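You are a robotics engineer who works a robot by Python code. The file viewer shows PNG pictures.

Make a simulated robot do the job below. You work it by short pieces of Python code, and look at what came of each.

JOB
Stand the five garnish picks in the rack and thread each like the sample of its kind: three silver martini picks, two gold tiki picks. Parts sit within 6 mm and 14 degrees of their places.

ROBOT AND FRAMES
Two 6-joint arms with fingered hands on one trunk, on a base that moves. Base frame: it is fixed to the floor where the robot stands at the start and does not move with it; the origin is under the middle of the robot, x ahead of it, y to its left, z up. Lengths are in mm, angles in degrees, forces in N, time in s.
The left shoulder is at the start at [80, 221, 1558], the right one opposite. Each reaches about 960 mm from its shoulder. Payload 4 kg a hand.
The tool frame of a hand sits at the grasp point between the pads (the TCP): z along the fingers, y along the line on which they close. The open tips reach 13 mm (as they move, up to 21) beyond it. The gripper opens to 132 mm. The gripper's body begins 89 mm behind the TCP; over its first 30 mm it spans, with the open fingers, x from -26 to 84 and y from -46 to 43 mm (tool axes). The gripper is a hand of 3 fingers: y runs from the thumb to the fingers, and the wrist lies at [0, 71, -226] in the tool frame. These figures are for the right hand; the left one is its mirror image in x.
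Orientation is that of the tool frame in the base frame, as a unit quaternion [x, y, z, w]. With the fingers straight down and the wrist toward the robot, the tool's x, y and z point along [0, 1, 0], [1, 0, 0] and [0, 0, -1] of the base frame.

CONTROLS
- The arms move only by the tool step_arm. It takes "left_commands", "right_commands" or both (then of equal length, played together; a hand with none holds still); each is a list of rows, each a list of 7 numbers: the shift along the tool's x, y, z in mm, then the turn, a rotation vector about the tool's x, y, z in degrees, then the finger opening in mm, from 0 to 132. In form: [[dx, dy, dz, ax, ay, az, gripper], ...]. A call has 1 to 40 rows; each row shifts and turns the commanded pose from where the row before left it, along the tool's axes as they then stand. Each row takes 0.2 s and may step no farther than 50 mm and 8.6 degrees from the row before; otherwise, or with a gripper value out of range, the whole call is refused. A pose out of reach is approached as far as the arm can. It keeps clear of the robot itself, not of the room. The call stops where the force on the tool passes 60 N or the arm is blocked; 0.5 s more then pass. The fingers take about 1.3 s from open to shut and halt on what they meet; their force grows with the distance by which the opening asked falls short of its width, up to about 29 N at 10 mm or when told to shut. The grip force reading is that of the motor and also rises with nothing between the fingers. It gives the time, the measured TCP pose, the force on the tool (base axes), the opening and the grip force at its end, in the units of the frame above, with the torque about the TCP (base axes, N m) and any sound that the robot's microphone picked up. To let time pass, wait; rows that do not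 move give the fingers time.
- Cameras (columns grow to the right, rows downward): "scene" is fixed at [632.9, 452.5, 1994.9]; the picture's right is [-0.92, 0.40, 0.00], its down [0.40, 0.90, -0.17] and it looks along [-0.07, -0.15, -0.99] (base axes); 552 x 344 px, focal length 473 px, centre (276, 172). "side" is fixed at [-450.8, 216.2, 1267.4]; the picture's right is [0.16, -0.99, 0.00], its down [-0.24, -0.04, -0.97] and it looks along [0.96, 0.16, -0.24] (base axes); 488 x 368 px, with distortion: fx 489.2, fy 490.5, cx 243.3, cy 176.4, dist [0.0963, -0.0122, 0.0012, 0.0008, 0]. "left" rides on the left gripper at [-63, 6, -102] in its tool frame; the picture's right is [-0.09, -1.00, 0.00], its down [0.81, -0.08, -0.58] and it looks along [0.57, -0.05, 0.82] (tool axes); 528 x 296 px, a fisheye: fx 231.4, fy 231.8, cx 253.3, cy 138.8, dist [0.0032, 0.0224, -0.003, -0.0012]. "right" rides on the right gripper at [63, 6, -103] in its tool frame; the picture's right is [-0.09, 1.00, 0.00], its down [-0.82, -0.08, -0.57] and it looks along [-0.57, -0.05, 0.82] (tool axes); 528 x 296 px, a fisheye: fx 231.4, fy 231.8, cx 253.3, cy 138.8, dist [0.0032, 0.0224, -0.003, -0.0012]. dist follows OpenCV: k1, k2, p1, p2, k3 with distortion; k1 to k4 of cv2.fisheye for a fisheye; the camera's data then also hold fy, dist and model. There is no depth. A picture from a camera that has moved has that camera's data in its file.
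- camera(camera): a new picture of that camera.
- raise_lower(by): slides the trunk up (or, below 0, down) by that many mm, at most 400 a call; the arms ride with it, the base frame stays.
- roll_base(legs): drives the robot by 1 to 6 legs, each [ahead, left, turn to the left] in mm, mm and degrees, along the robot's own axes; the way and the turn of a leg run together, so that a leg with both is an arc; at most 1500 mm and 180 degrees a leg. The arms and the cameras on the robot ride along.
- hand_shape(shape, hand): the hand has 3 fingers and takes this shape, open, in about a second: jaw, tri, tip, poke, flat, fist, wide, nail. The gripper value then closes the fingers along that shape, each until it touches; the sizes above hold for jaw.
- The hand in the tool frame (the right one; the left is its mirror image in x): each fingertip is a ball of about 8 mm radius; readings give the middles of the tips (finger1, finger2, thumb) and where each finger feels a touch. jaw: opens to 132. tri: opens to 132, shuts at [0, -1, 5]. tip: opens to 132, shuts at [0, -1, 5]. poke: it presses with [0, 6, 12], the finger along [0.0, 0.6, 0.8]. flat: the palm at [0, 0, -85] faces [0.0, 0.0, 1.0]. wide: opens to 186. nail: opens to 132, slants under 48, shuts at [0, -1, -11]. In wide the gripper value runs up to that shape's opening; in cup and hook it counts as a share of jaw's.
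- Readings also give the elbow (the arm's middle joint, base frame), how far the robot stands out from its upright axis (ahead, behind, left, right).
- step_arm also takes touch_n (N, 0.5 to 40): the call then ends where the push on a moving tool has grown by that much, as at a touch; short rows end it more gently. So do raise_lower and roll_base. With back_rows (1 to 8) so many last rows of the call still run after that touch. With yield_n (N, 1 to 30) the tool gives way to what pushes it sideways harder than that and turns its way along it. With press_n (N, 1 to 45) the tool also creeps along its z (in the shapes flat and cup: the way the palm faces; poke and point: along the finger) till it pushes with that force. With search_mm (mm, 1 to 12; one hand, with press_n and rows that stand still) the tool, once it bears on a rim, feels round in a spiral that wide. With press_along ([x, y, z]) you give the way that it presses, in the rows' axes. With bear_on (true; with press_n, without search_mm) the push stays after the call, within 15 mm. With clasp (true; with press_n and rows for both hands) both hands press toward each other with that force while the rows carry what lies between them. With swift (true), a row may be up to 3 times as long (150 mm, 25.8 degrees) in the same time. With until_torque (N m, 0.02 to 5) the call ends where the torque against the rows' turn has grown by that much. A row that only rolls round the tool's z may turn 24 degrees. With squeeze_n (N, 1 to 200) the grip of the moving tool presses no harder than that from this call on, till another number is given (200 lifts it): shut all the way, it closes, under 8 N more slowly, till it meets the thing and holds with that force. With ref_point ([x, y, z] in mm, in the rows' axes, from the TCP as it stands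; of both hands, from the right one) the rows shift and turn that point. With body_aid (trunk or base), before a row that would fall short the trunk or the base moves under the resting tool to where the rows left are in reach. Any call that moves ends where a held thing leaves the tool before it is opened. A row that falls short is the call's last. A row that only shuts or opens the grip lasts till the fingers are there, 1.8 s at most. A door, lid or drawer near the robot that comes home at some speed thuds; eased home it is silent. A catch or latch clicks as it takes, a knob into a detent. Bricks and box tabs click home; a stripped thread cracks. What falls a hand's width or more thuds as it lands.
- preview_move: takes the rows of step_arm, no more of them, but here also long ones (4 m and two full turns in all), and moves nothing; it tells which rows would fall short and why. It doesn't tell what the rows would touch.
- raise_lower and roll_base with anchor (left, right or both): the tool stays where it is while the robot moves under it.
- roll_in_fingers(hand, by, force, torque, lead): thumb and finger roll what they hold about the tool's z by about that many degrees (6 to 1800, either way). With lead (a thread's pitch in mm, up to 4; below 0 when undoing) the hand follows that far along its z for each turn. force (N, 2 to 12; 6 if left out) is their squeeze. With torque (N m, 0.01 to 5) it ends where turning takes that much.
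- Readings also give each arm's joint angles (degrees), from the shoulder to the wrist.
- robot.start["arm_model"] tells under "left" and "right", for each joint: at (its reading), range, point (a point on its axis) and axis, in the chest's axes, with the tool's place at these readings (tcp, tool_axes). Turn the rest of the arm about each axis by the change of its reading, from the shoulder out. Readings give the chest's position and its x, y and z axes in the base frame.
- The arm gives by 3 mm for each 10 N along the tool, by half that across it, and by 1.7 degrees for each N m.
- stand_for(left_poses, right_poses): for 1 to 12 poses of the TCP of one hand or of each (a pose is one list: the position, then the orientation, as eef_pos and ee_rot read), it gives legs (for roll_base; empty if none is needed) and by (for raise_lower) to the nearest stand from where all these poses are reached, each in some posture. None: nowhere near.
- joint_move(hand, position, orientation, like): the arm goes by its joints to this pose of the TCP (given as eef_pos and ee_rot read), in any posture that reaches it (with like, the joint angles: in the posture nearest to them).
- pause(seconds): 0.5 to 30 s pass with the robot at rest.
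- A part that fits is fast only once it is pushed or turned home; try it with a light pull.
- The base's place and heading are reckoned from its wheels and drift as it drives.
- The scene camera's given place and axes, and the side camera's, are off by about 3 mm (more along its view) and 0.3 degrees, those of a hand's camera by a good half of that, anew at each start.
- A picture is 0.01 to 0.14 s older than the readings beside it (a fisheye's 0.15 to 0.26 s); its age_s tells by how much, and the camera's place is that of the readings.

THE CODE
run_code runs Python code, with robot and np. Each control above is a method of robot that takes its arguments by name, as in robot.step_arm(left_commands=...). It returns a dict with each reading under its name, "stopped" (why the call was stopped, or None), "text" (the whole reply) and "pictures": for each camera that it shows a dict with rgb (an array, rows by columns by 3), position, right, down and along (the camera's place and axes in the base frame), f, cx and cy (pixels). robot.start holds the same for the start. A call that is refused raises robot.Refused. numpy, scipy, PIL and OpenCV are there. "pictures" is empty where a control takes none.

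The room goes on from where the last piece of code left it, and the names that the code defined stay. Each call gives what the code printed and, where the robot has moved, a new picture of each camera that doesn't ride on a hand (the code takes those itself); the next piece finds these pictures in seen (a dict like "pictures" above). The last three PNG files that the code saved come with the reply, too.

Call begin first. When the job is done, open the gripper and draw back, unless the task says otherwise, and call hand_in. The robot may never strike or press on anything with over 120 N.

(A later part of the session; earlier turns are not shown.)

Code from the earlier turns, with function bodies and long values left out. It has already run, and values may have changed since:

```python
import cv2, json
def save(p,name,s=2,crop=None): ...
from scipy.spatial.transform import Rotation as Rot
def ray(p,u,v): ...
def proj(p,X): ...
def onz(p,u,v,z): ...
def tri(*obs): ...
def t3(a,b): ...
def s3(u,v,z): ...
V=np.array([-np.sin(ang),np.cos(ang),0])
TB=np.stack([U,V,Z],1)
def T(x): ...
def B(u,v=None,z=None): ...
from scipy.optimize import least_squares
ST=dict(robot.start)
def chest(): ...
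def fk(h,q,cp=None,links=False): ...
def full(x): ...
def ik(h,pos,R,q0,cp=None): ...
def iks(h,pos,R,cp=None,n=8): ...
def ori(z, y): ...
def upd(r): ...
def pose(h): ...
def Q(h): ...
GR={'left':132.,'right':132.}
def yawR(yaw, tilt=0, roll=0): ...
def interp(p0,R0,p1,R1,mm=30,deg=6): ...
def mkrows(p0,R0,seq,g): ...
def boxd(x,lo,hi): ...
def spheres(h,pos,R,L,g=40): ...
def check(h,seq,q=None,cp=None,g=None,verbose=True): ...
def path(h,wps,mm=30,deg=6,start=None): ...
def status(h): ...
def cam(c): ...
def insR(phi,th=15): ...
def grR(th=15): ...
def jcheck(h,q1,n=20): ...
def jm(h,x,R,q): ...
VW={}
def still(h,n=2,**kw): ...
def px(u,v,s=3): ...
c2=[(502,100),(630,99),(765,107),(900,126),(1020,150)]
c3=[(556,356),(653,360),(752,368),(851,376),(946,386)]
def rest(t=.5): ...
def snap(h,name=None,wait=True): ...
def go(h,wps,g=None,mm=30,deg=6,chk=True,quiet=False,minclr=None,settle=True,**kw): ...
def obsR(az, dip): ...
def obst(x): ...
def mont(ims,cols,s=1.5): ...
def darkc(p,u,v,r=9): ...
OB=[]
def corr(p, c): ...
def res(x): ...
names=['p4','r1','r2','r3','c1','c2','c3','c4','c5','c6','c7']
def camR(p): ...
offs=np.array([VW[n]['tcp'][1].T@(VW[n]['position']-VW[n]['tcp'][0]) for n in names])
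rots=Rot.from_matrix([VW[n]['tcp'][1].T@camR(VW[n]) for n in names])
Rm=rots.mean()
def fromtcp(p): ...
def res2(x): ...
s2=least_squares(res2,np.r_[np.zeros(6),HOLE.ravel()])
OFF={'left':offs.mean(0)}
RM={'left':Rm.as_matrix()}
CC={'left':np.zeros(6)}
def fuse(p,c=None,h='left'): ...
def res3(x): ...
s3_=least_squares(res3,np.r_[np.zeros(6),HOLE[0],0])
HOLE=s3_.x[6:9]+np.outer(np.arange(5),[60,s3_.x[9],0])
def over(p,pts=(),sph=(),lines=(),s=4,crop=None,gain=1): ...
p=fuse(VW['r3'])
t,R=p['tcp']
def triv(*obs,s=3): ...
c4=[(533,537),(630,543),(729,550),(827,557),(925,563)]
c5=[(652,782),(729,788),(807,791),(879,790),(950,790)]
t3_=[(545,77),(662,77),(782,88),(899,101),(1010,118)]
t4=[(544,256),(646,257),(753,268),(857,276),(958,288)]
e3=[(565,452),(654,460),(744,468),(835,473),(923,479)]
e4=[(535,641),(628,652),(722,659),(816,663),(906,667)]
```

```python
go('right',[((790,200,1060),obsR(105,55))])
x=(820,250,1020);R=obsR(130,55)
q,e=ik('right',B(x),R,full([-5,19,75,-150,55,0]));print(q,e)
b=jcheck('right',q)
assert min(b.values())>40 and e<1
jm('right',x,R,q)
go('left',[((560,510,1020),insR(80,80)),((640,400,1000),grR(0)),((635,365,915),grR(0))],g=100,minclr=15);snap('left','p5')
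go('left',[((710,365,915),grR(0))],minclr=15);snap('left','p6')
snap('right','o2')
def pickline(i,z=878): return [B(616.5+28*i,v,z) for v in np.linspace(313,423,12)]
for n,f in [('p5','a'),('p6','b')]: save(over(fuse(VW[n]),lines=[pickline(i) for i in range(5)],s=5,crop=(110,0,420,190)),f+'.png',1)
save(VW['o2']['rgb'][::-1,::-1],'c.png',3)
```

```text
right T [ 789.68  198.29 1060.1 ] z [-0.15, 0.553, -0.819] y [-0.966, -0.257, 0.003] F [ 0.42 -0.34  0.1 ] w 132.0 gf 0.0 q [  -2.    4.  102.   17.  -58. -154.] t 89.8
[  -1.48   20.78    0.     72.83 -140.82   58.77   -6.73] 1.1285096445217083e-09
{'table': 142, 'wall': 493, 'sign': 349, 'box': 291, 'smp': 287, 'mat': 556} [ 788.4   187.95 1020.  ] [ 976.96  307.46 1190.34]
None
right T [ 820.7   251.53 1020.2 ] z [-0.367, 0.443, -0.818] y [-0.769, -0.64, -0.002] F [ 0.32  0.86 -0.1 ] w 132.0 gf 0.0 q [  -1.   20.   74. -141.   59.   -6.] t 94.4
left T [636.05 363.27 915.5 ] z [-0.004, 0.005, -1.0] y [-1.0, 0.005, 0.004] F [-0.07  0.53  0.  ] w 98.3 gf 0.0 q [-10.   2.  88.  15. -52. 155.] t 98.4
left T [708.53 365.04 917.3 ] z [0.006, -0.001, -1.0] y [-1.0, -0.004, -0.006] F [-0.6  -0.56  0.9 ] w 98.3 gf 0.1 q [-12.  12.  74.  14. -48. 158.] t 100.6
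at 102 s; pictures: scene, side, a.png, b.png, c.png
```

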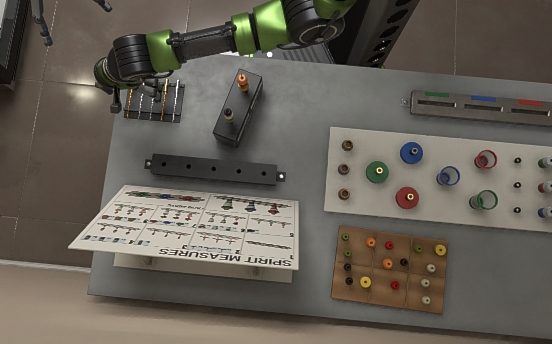

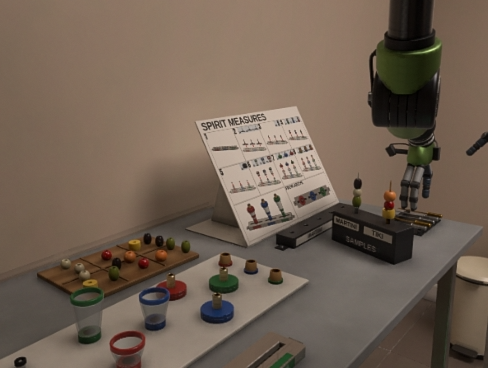

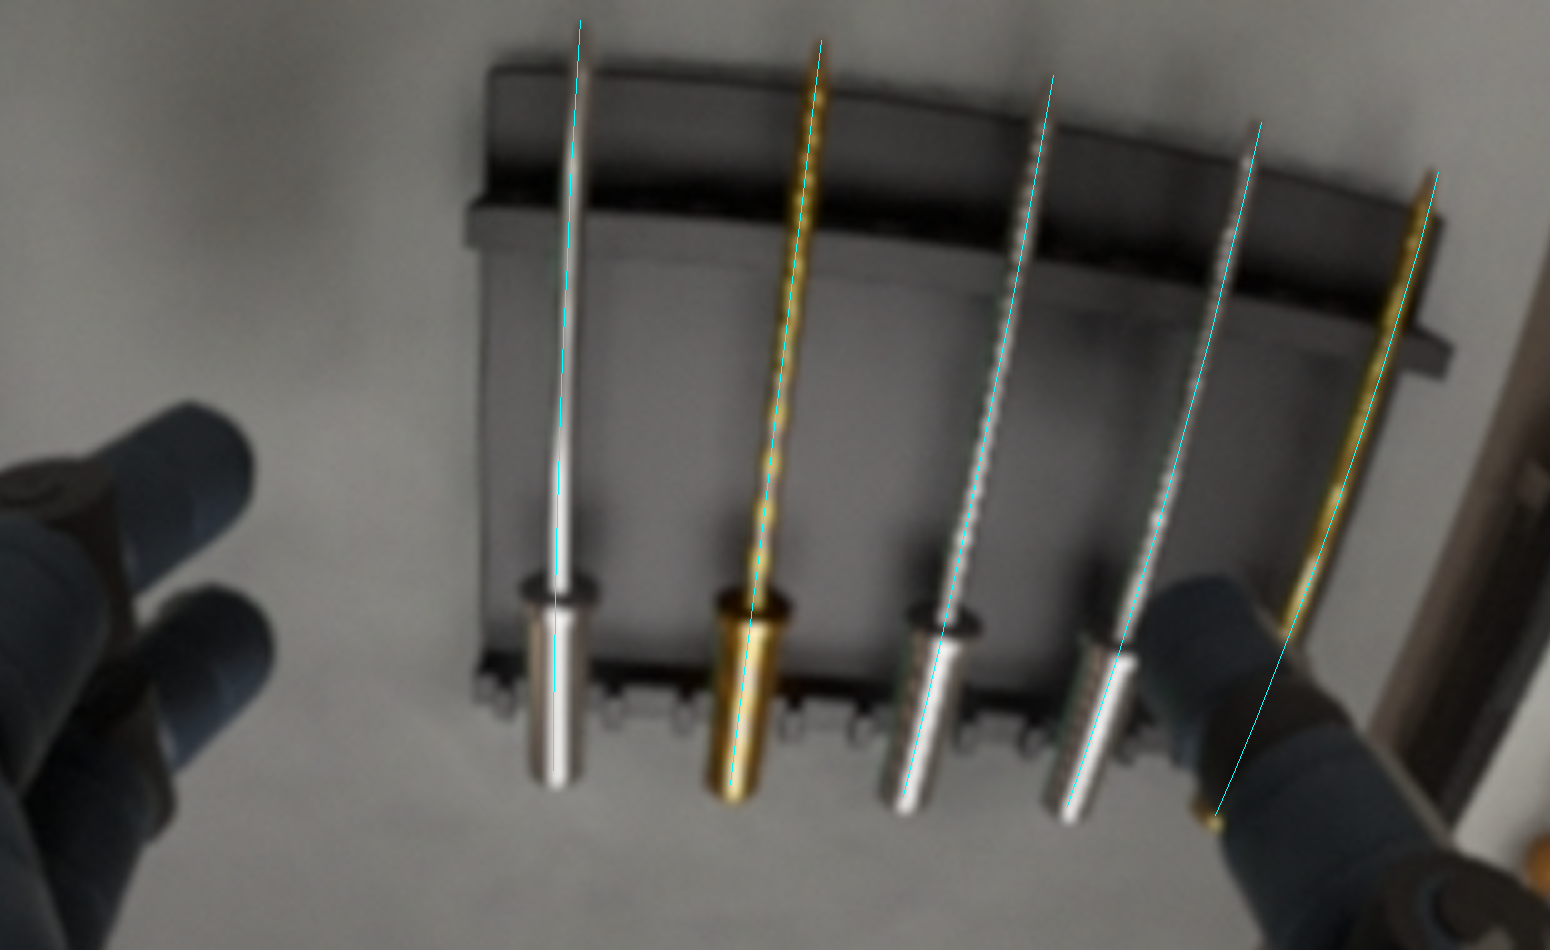

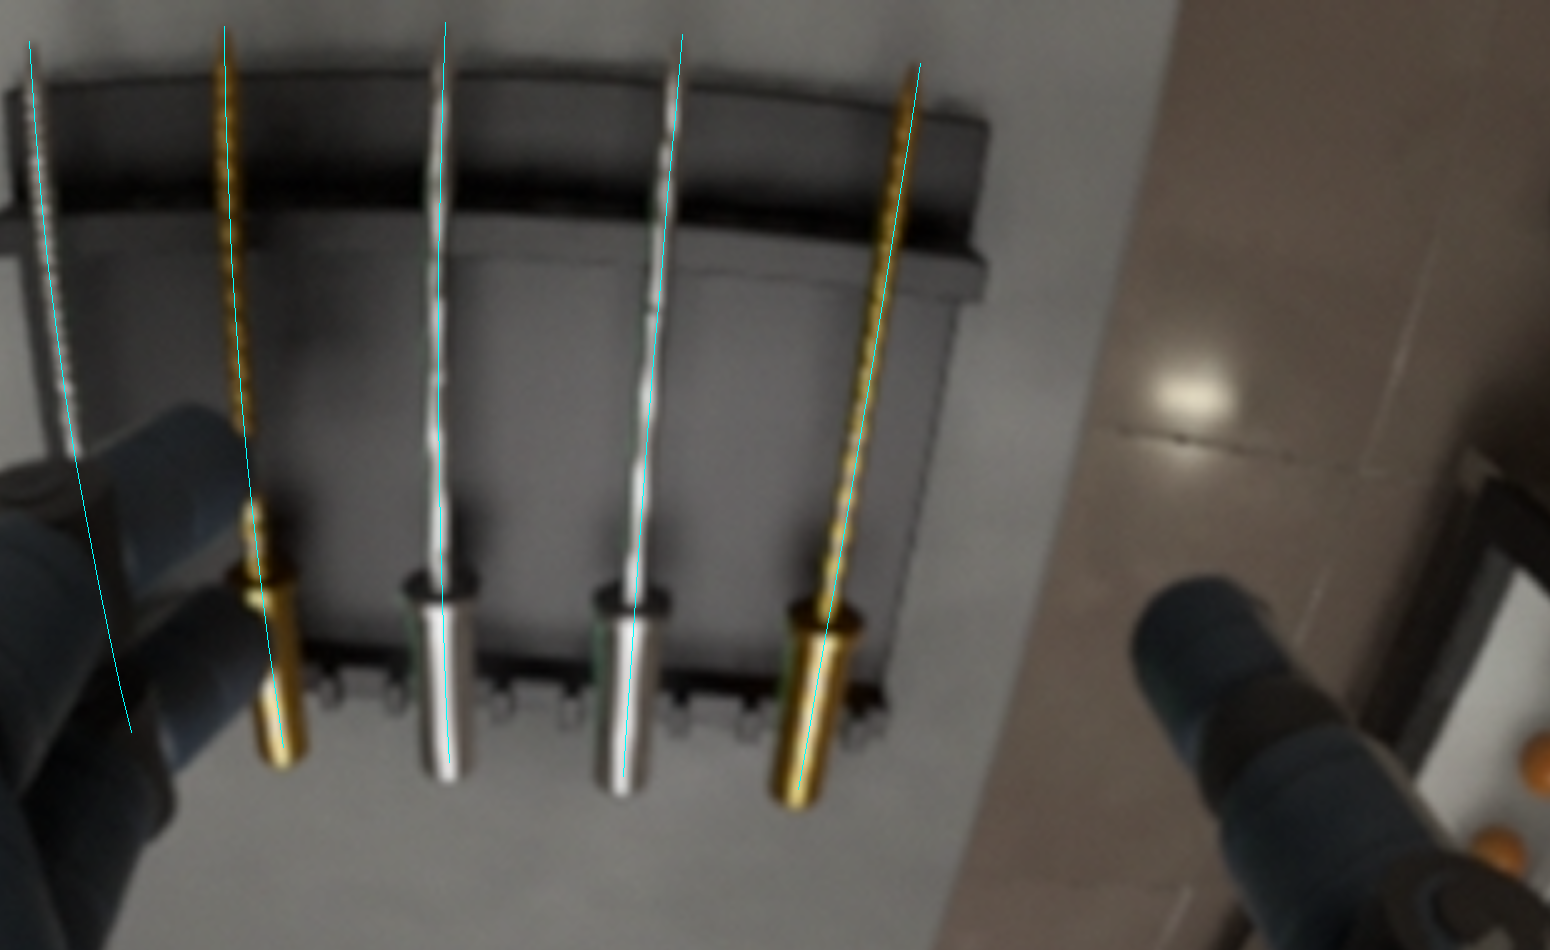

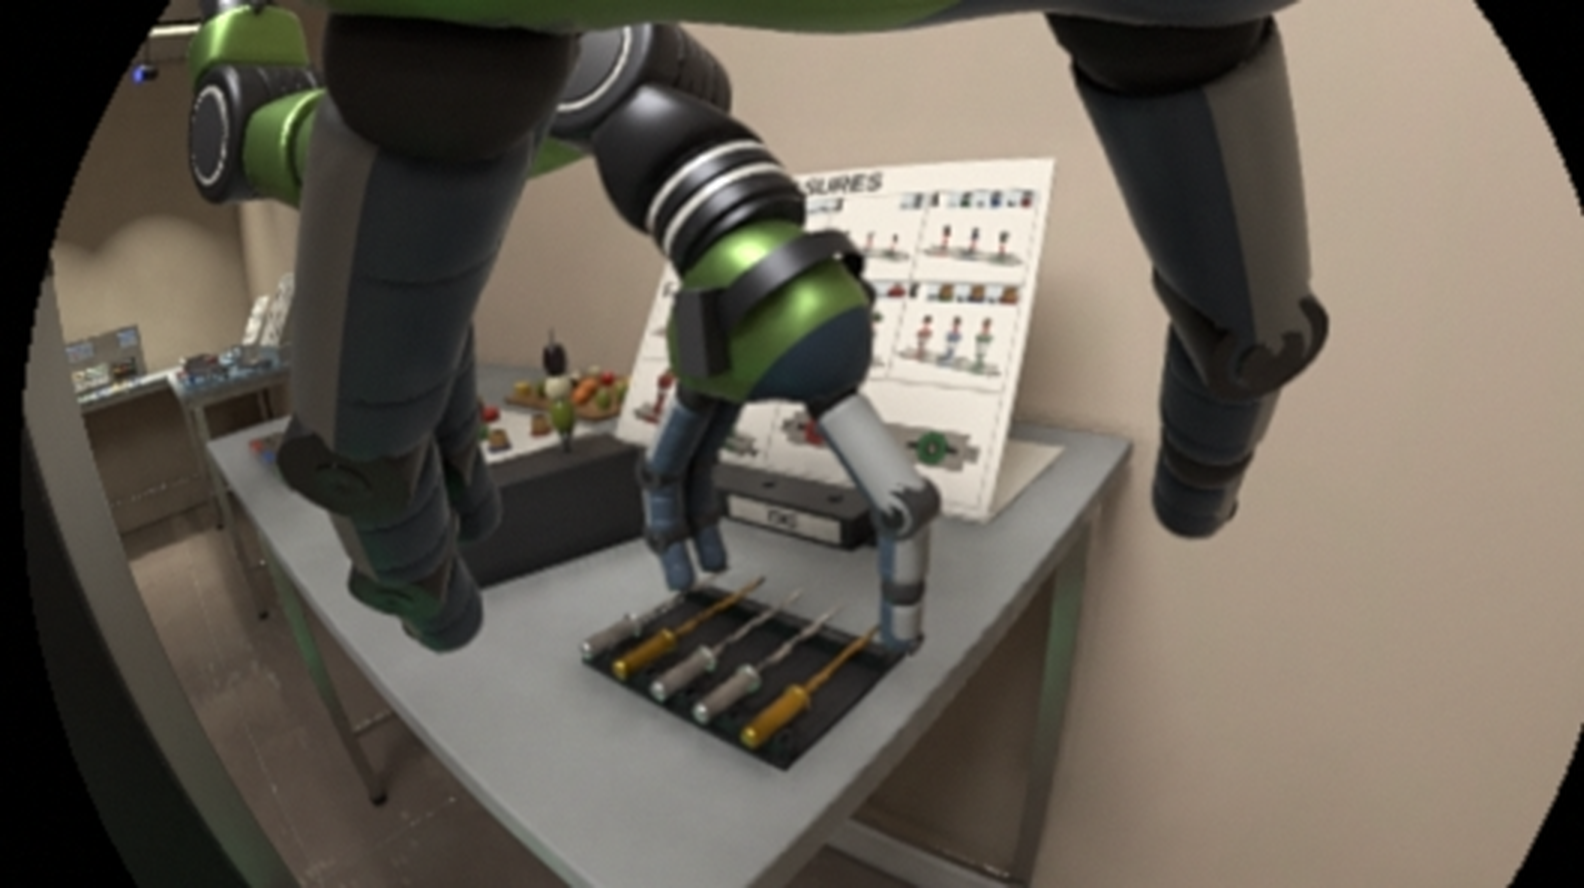

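```python
def est(name=None,wait=True):
    p=fuse(snap('left',name,wait)); t,R=p['tcp']
    ST['left_eef_pos']=t.tolist();ST['left_ee_rot']=Rot.from_matrix(R).as_quat().tolist()
    return p
G=np.array([0,-0.5,4.6])
def at(X,R,g=G): return T(B(X)-R@g)
def grR2(th,roll): return Rot.from_rotvec(V*np.radians(roll)).as_matrix()@grR(th)
print(TB.T@grR2(10,8))
def tips():
    t,R=pose('left');return [T(t+R@np.array(a)) for a in ST['left_fingertips']]
def pregrasp(u,roll,th=10,z=877.5,v=370,g=11):
    R=grR2(th,roll)
    go('left',[(at((u,v,z+35),R),R)],g=g,minclr=10,quiet=True);still('left',5);est()
    go('left',[(at((u,v,z+14),R),R)],mm=8,quiet=True);est()
    go('left',[(at((u,v,z),R),R)],mm=3,touch_n=3,quiet=True);p=est('g')
    t,Rr=p['tcp'];print('G at',T(t+Rr@G),'tips',np.array(tips()));status('left')
    return p
p=pregrasp(617,0)
save(over(p,lines=[pickline(0,877.5)],pts=[p['tcp'][0]+p['tcp'][1]@G],s=5,crop=(130,0,390,200),gain=1.3),'a.png',1)
o=snap('right');save(o['rgb'][::-1,::-1],'b.png',7,(150,130,300,270))
```

```text
[[ 0.02 -0.99 -0.14]
 [-0.98 -0.   -0.17]
 [ 0.17  0.14 -0.98]]
G at [618.41 371.01 876.94] tips [[603.99 382.96 874.  ]
 [605.22 359.08 878.51]
 [632.01 371.05 877.66]]
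left T [617.9  371.81 881.46] z [0.001, -0.173, -0.985] y [-1.0, -0.002, -0.001] F [-0.36 -1.    0.6 ] w 11.2 gf 0.0 q [ -2.   3.  80.  31. -52. 145.] t 109.9
at 110 s; pictures: scene, side, a.png, b.png
```

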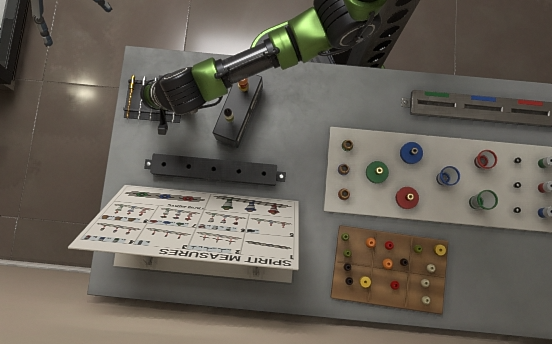

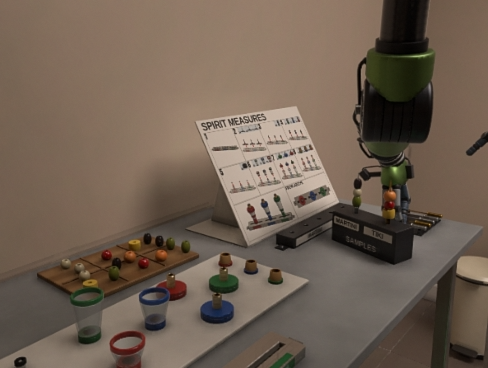

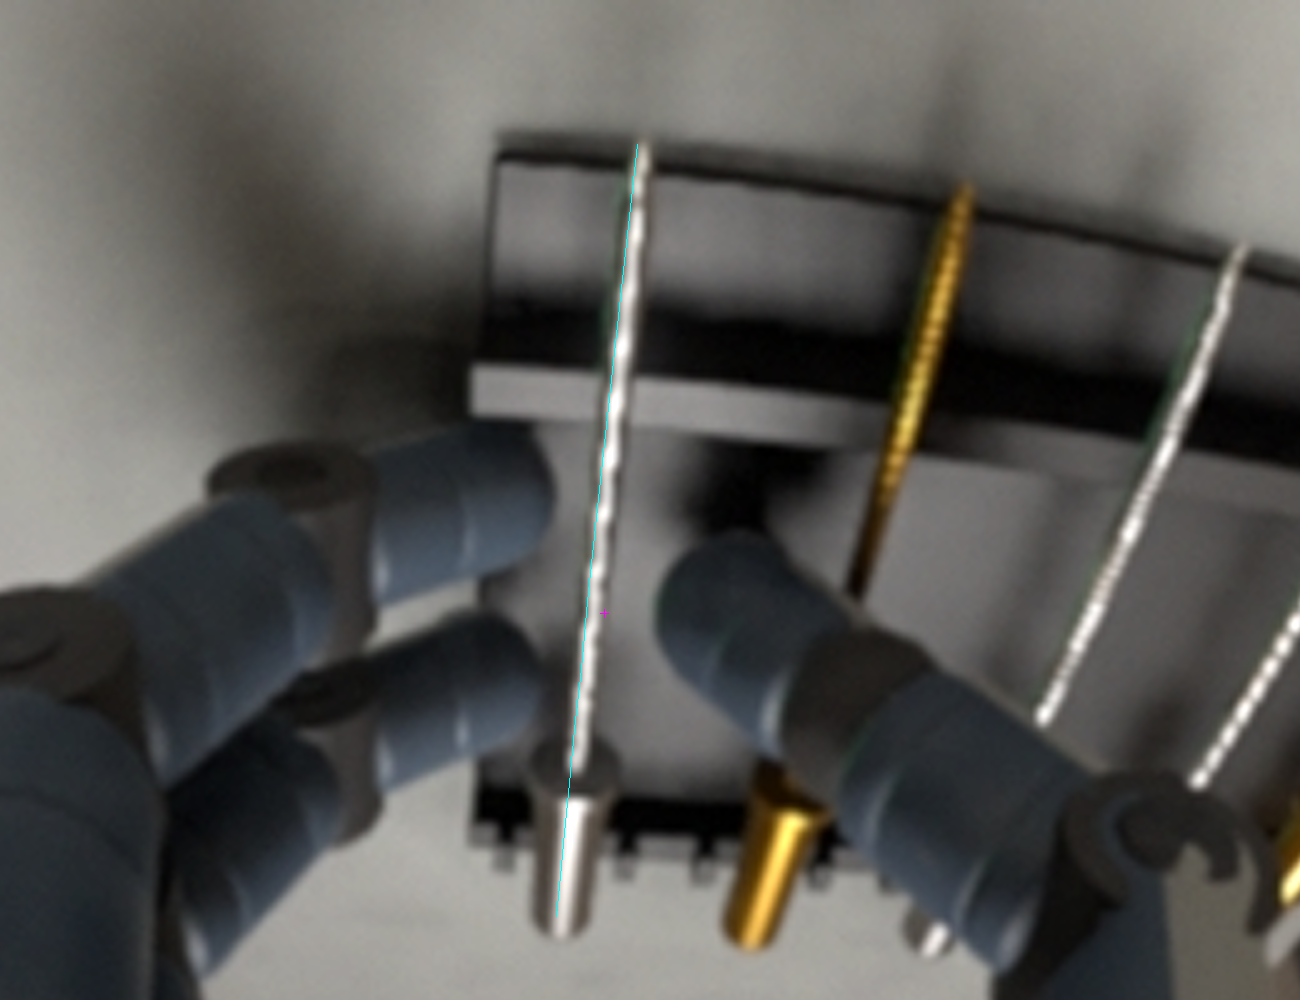

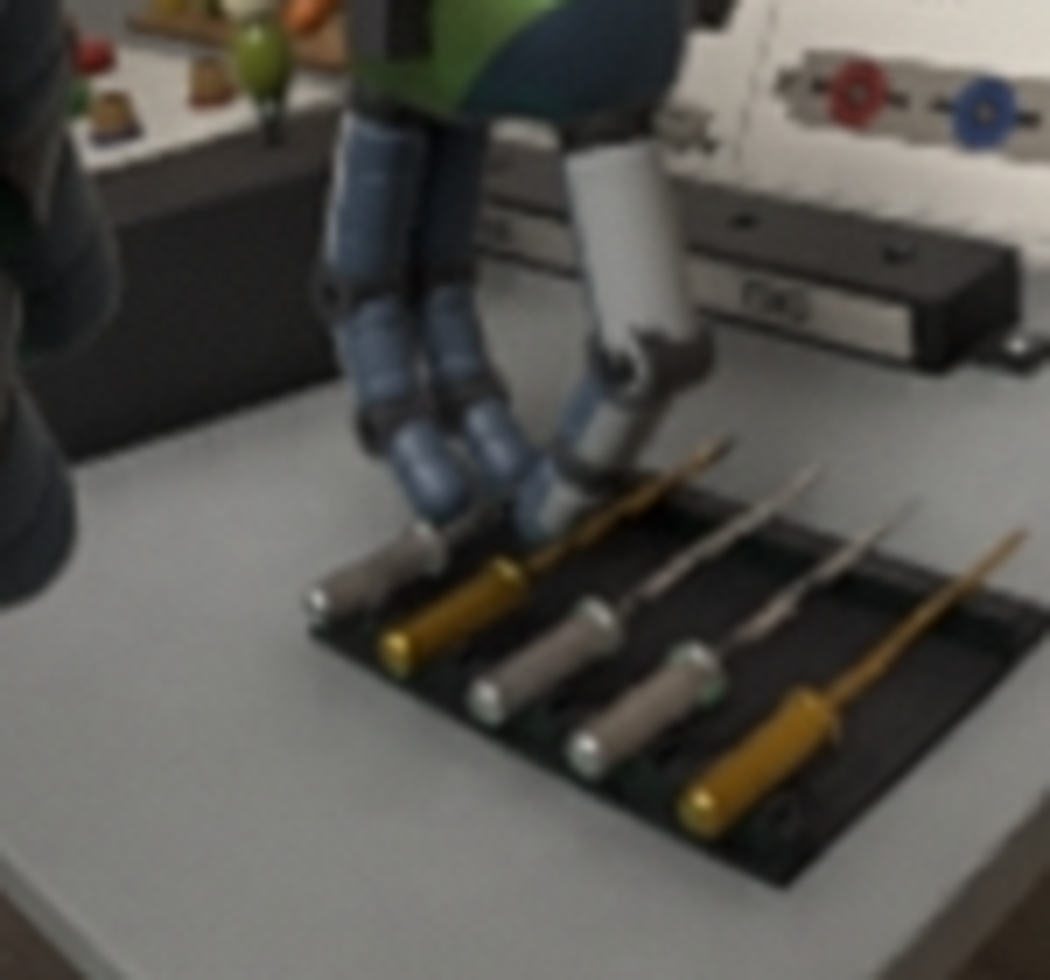

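```python
def rel(h,d,mm=3,**kw):
    p,R=pose(h);return go(h,[(T(p)+np.array(d,float),None)],mm=mm,chk=False,quiet=True,**kw)
def grip(h,g,n=3,**kw):
    GR[h]=g;r=upd(robot.step_arm(**{h+'_commands':[[0,0,0,0,0,0,g]]*n},**kw));return r
rel('left',(-.8,0,.3))
r=grip('left',0,squeeze_n=12);print(r['text'][:700])
p1=est('g1')
rel('left',(0,0,12),mm=3)
p2=est('g2');status('left');print(ST['left_fingertips'],[ (k,v) for k,v in ST.items() if 'touch' in k or 'feel' in k])
save(np.hstack([over(p,s=5,crop=(190,0,340,200),gain=1.3) for p in(p1,p2)]),'a.png',1)
o=snap('right');save(o['rgb'][::-1,::-1],'b.png',7,(150,130,300,270))
```

```text
clock: 113.0
left_eef_pos: [718.1, 27.3, 880.6]
left_ee_rot: [-0.506, 0.858, -0.045, -0.075]
left_wrist_force: [0.6, -0.5, 0.5]
left_mean force: [-0.21, 0.13, 1.0]
left_torque: [0.02, 0.0, 0.01]
left_gripper_width: 0.7
left_grasp_force: 8.3
left_shape: jaw
left_fingertips: [[-12.8, 7.1, 4.6], [11.6, 8.1, 3.3], [-0.5, -7.6, 2.7]]
left_touch: [[-11.1, 2.1, 1.0], [10.8, 2.5, 5.6], [-0.1, -1.0, 2.2]]
left_joint angles: [-2.1, 2.5, 0.0, 80.2, 31.0, -52.5, 144.5]
left_elbow: [336.0, 109.0, 1187.2]
right_eef_pos: [840.0, -176.9, 1020.2]
right_ee_rot: [0.735, -0.607, -0.233, -0.192]
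right_wrist_force: [0.1, -0.8, 0.1]
right_mean force: [-0.02, -0.03, 0.17]
right_torque: [-0.02, -0.02, -0.04]
right_g
left T [615.48 371.   894.55] z [0.002, -0.174, -0.985] y [-1.0, -0.001, -0.002] F [ 0.26  0.15 -0.3 ] w 1.1 gf 8.0 q [ -2.   2.  83.  30. -54. 146.] t 115.8
[[-11.6, 4.4, 4.4], [12.0, 8.0, 5.3], [0.1, -7.4, 1.6]] [('left_touch', [[-8.9, 3.2, -2.3], [11.0, 2.1, 5.2], [1.0, 0.7, 2.0]])]
at 116 s; pictures: scene, side, a.png, b.png
```

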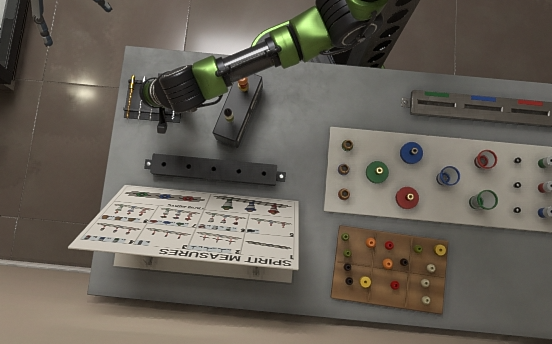

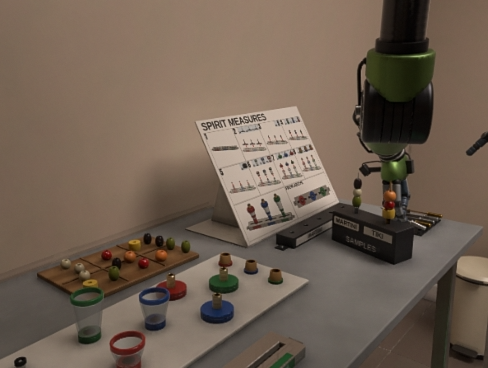

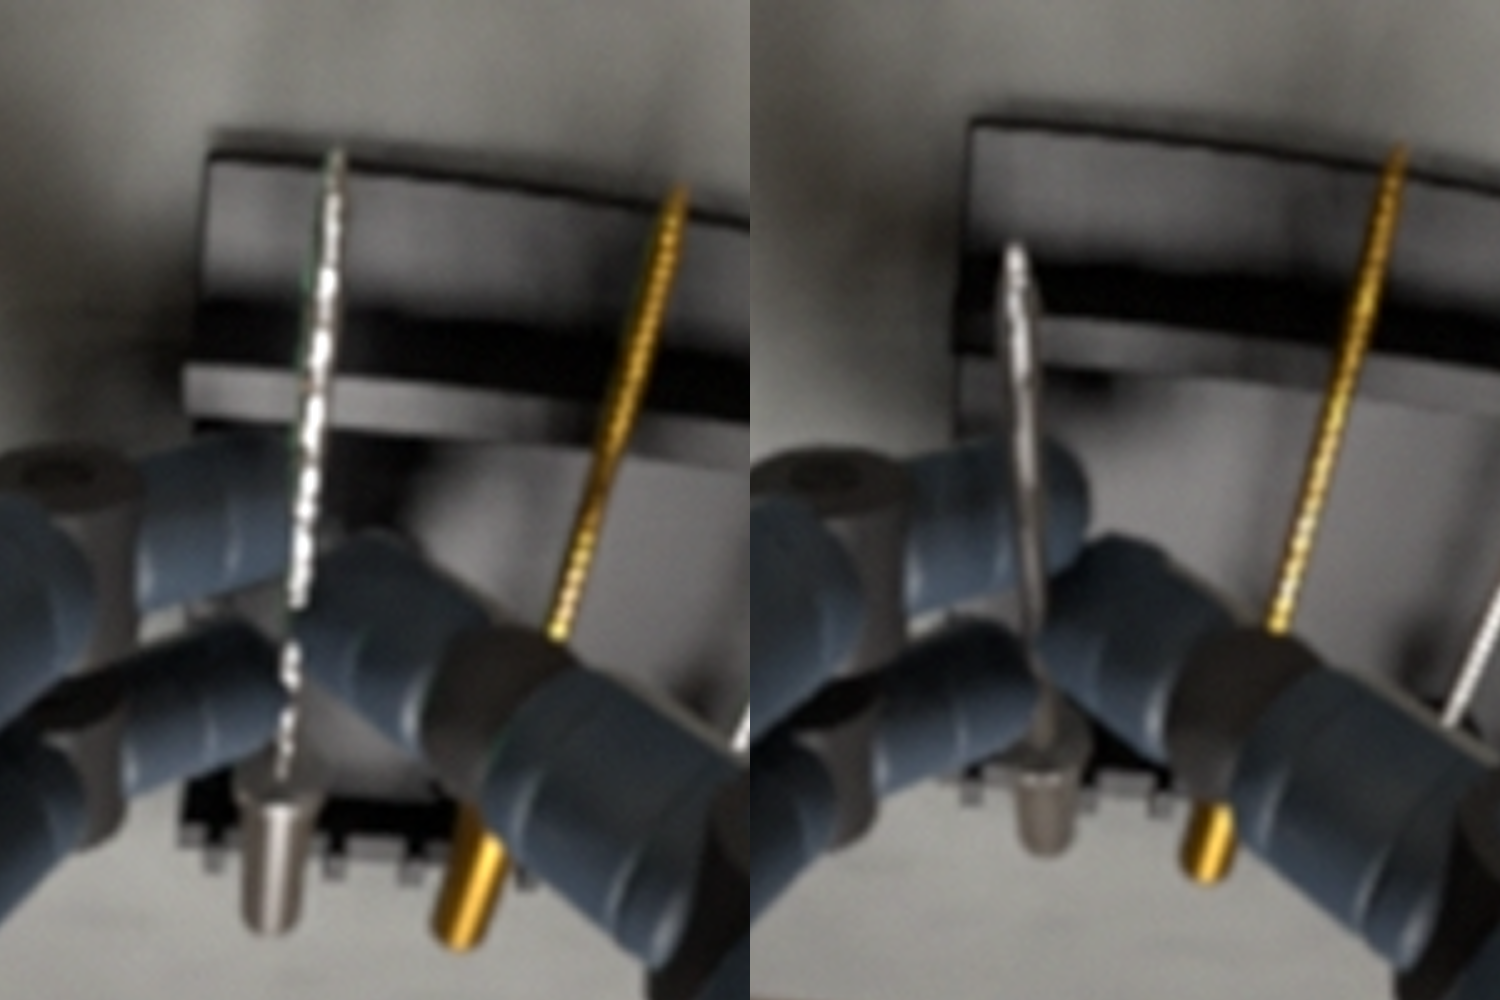

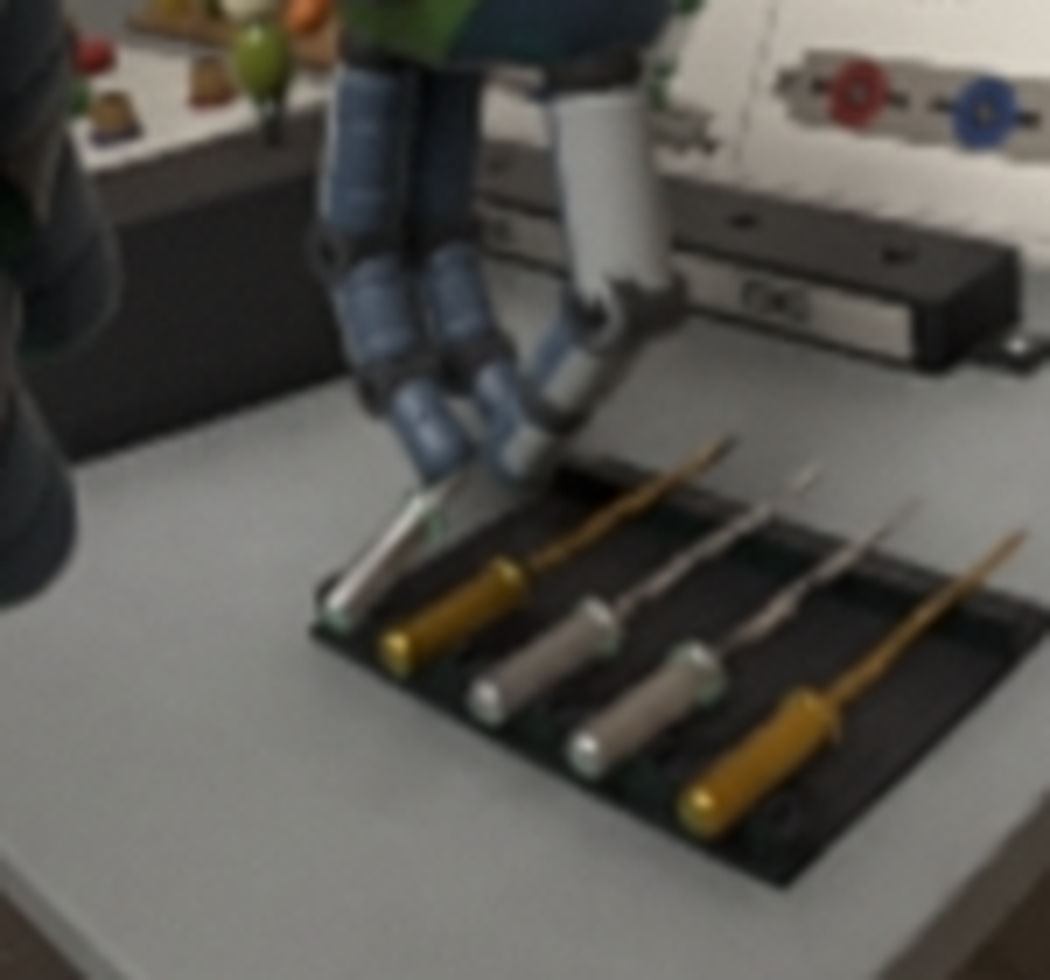

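```python
rel('left',(0.3,0,-11),mm=1.5,touch_n=4)
p1=est('g1');status('left');print(ST['left_fingertips'],ST.get('left_touch'))
o1=snap('right')
save(over(p1,s=5,crop=(190,0,340,200),gain=1.3),'a.png',1)
save(o1['rgb'][::-1,::-1],'b.png',7,(150,130,300,270))
```

```text
STOPPED stopped in row 8 (left hand): the held thing left the tool; the commanded pose is now the measured one
left T [615.98 370.57 883.12] z [0.002, -0.175, -0.985] y [-1.0, -0.001, -0.001] F [0.62 1.14 0.4 ] w 0.0 gf 12.5 q [ -2.   2.  81.  31. -53. 145.] t 119.9
[[-11.7, 3.3, 4.6], [11.8, 2.8, 3.9], [0.1, -3.8, 2.3]] [[-8.3, 4.0, -1.7], [10.9, 2.4, 6.0], [1.0, 0.2, 2.3]]
at 120 s; pictures: scene, side, a.png, b.png
```

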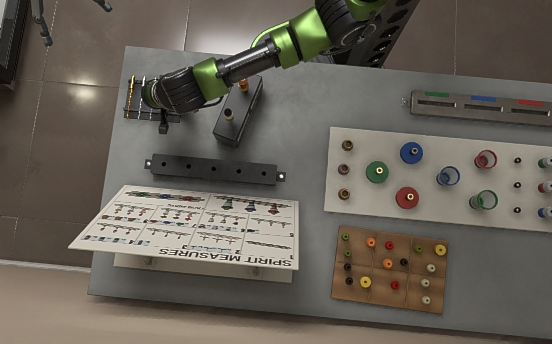

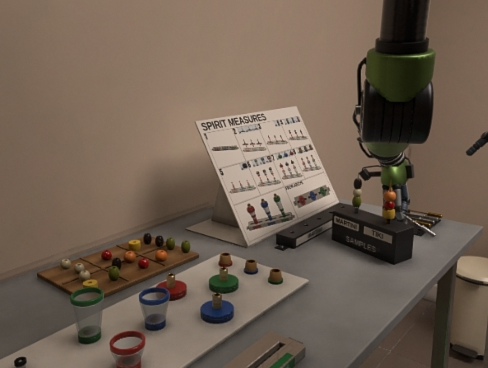

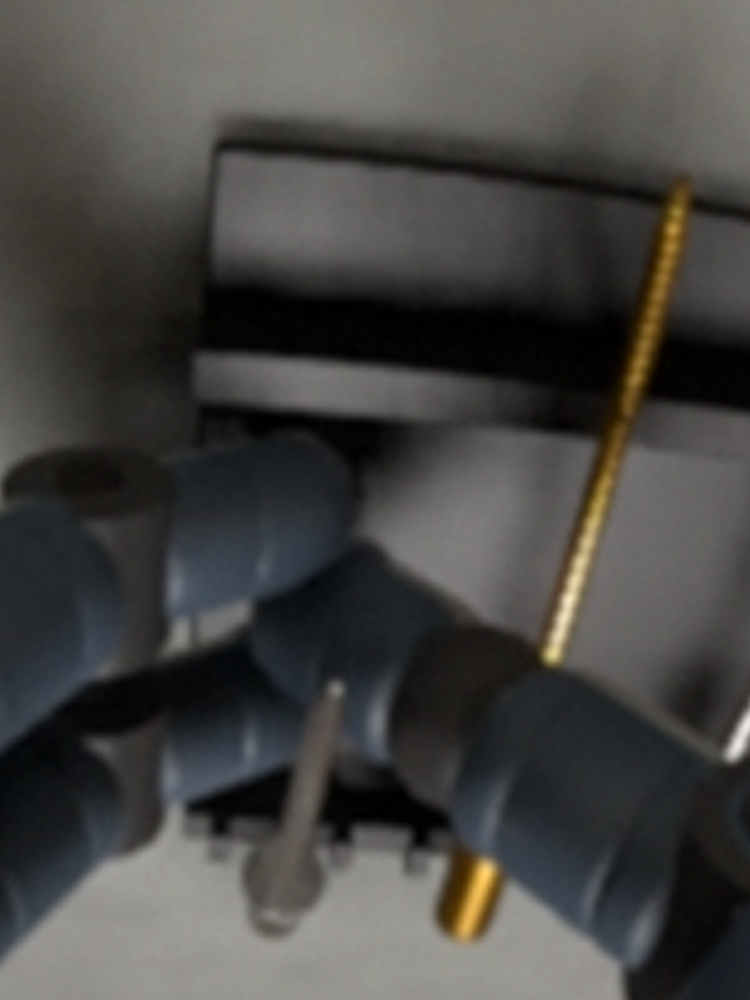

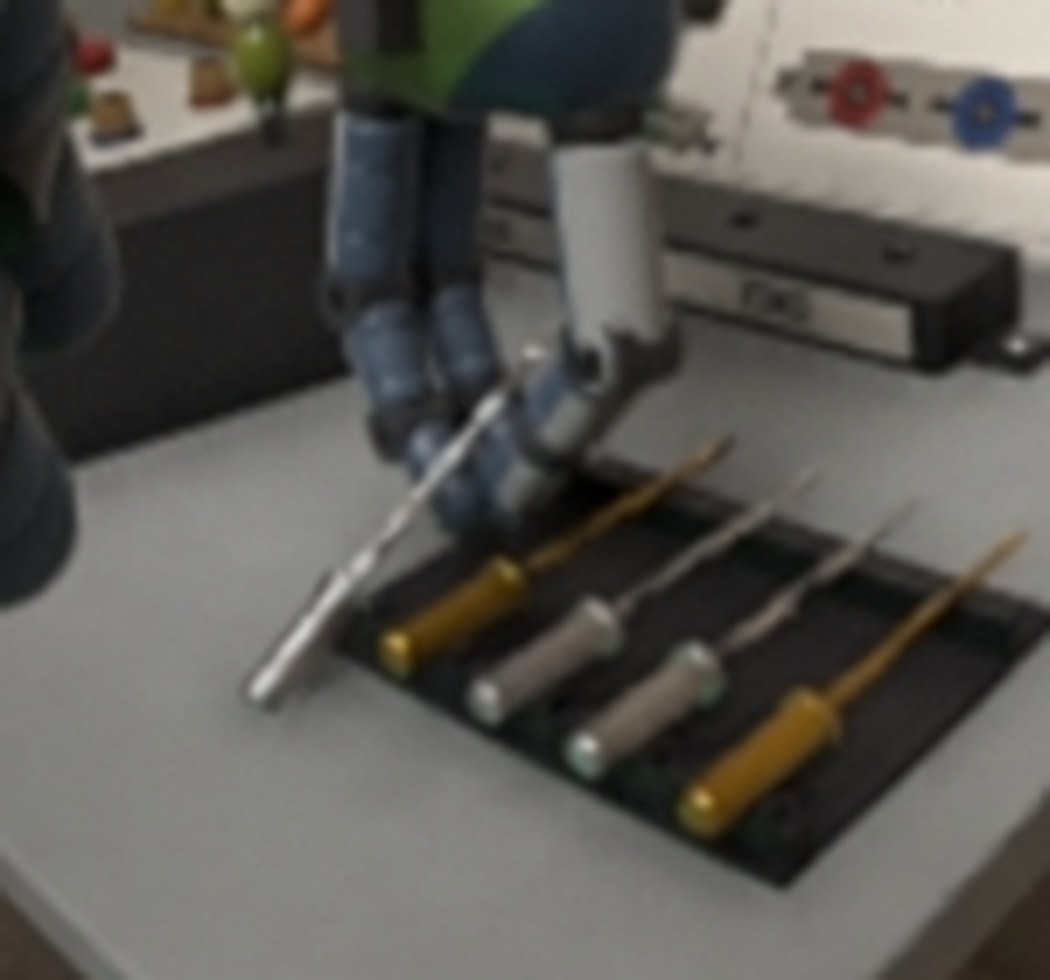

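```python
def cp_(u,v,s,crop): return ((u+.5)/s-.5+crop[0],(v+.5)/s-.5+crop[1])
def rp_(u,v,s,crop):
    a,b=cp_(u,v,s,crop);return (527-a,295-b)
def st2(pl,l,pr,r):
    X,e=tri((pl,*l),(pr,*r));return T(X),e
for n,l,r in [('tip',(337,688),(535,350)),('collar',(285,872),(338,592)),('end',(273,918),(258,692)),('goldend',(465,925),(397,652)),]:
    X,e=st2(p1,cp_(*l,5,(190,0)),o1,rp_(*r,7,(150,130)));t,R=p1['tcp'];print(n,X,e,'tool',R.T@(B(X)-t))
```

```text
tip [617.99 386.97 907.58] [0.52 0.52] tool [-11.87  -2.06 -26.95]
collar [617.94 318.72 876.23] [0.33 0.33] tool [49.85 -1.88 15.85]
end [618.22 291.64 865.34] [0.59 0.59] tool [74.61 -2.11 31.31]
goldend [646.38 311.12 877.21] [0.97 0.97] tool [ 57.53 -30.31  16.25]
at 120 s; pictures: none, as the robot has not moved
```

```python
ST.pop('left_touch',None)
def upd(r):
    for k in('left_touch','right_touch'):
        if 'clock' in r: ST.pop(k,None)
    for k,v in r.items():
        if k not in('pictures','text','stopped'): ST[k]=v
    return r
grip('left',13,4)
rel('left',(1.2,0,6),mm=3)
grip('left',18,3)
rel('left',(0,0,8),mm=3)
grip('left',40,4)
rel('left',(0,0,45),mm=8)
go('left',[(at((618,352,935),grR(-24)),grR(-24))],g=50)
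p1=est('g1');o1=snap('right','o3')
PL=[B(618,290,864.5)+t*(B(618,388,908)-B(618,290,864.5)) for t in np.linspace(0,1,10)]
save(over(p1,lines=[PL],s=5,crop=(170,0,370,220),gain=1.2),'a.png',1)
save(over(o1,lines=[PL],s=7)[::-1,::-1][130*7:270*7,150*7:300*7],'b.png',1)
```

```text
left T [618.39 352.83 940.1 ] z [-0.003, 0.369, -0.929] y [-1.0, 0.004, 0.004] F [-0.05  0.09 -0.1 ] w 48.3 gf 0.1 q [-23.  -4.  96. -17. -49. 172.] t 132.3
at 133 s; pictures: scene, side, a.png, b.png
```

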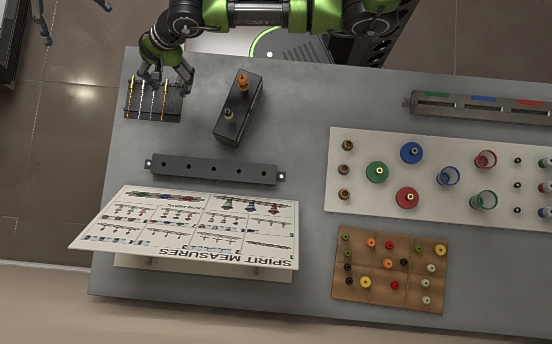

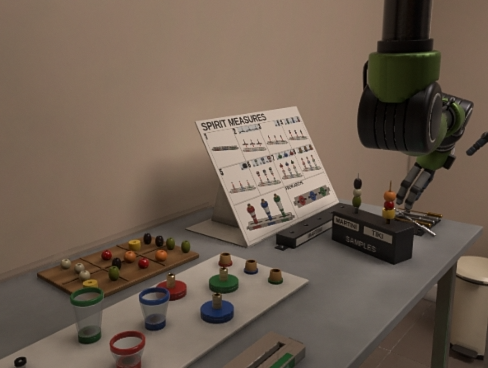

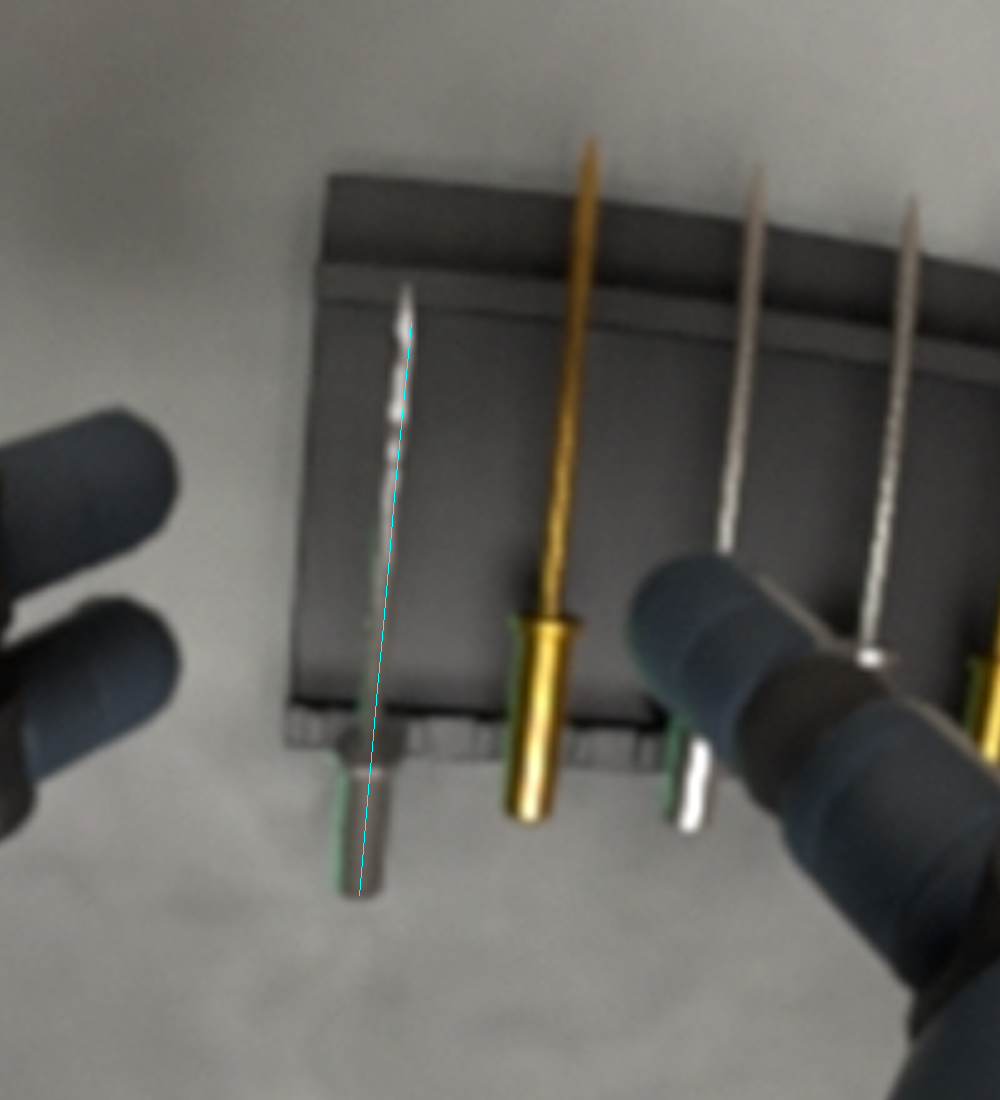

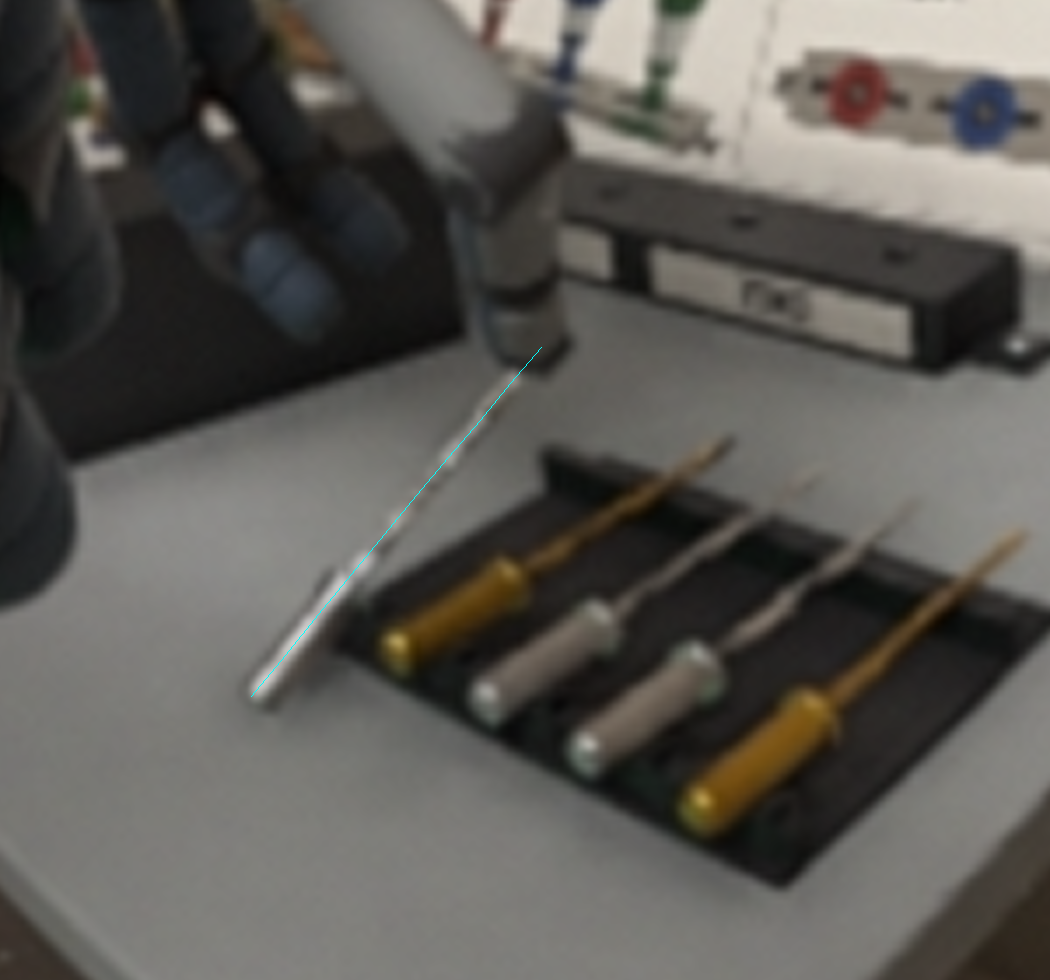

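```python
def along(d,roll):
    # left tool: -x along d (handle->tip), z down; roll about d (positive: z toward -U)
    d=np.array(d,float);d/=np.linalg.norm(d);z=np.array([0,0,-1.]);z=z-d*(z@d);z/=np.linalg.norm(z)
    z=Rot.from_rotvec(d*np.radians(roll)).apply(z);x=-d
    return TB@np.stack([x,np.cross(z,x),z],1)
d0=np.array([0,np.cos(np.radians(24)),np.sin(np.radians(24))])
for roll in[-30,-20,-10,0,10,20,30]:
    R=along(d0,roll);print(roll,(TB.T@R[:,2]),end=' ');check('left',[(B(at((618,365,898),R)),R)])
print(pose('right')[0]@TB)
```

```text
-30 [ 0.5   0.35 -0.79] ikerr 0.0 {'table': 8, 'wall': 437, 'sign': 190, 'box': 42, 'smp': -26, 'mat': 194} 
 qend [-14. -15.  87.  82.  -6.  71.] min [-14. -15.  87.  82.  -6.  71.] max [-14. -15.  87.  82.  -6.  71.] maxstep 0
-20 [ 0.34  0.38 -0.86] ikerr 0.0 {'table': 13, 'wall': 441, 'sign': 193, 'box': 63, 'smp': 3, 'mat': 214} 
 qend [-18. -12.  90.  -9. -15. 162.] min [-18. -12.  90.  -9. -15. 162.] max [-18. -12.  90.  -9. -15. 162.] maxstep 0
-10 [ 0.17  0.4  -0.9 ] ikerr 0.5 {'table': 18, 'wall': 443, 'sign': 196, 'box': 68, 'smp': 37, 'mat': 230} 
 qend [-21.  -8.  90. -18. -29. 172.] min [-21.  -8.  90. -18. -29. 172.] max [-21.  -8.  90. -18. -29. 172.] maxstep 0
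0 [ 0.    0.41 -0.91] ikerr 5.4 {'table': 23, 'wall': 445, 'sign': 199, 'box': 76, 'smp': 58, 'mat': 237} 
 qend [-22.  -3.  88. -18. -42. 172.] min [-22.  -3.  88. -18. -42. 172.] max [-22.  -3.  88. -18. -42. 172.] maxstep 0
10 [-0.17  0.4  -0.9 ] ikerr 10.4 {'table': 23, 'wall': 444, 'sign': 202, 'box': 85, 'smp': 73, 'mat': 242} 
 qend [-22.   3.  83. -18. -53. 172.] min [-22.   3.  83. -18. -53. 172.] max [-22.   3.  83. -18. -53. 172.] maxstep 0
20 [-0.34  0.38 -0.86] ikerr 15.8 {'table': 18, 'wall': 443, 'sign': 203, 'box': 88, 'smp': 87, 'mat': 256} 
 qend [-23.   9.  76. -19. -62. 172.] min [-23.   9.  76. -19. -62. 172.] max [-23.   9.  76. -19. -62. 172.] maxstep 0
30 [-0.5   0.35 -0.79] ikerr 22.4 {'table': 13, 'wall': 440, 'sign': 201, 'box': 90, 'smp': 97, 'mat': 280} 
 qend [-23.  16.  66. -19. -69. 172.] min [-23.  16.  66. -19. -69. 172.] max [-23.  16.  66. -19. -69. 172.] maxstep 0
[ 820.76  251.22 1020.1 ]
at 133 s; pictures: none, as the robot has not moved
```

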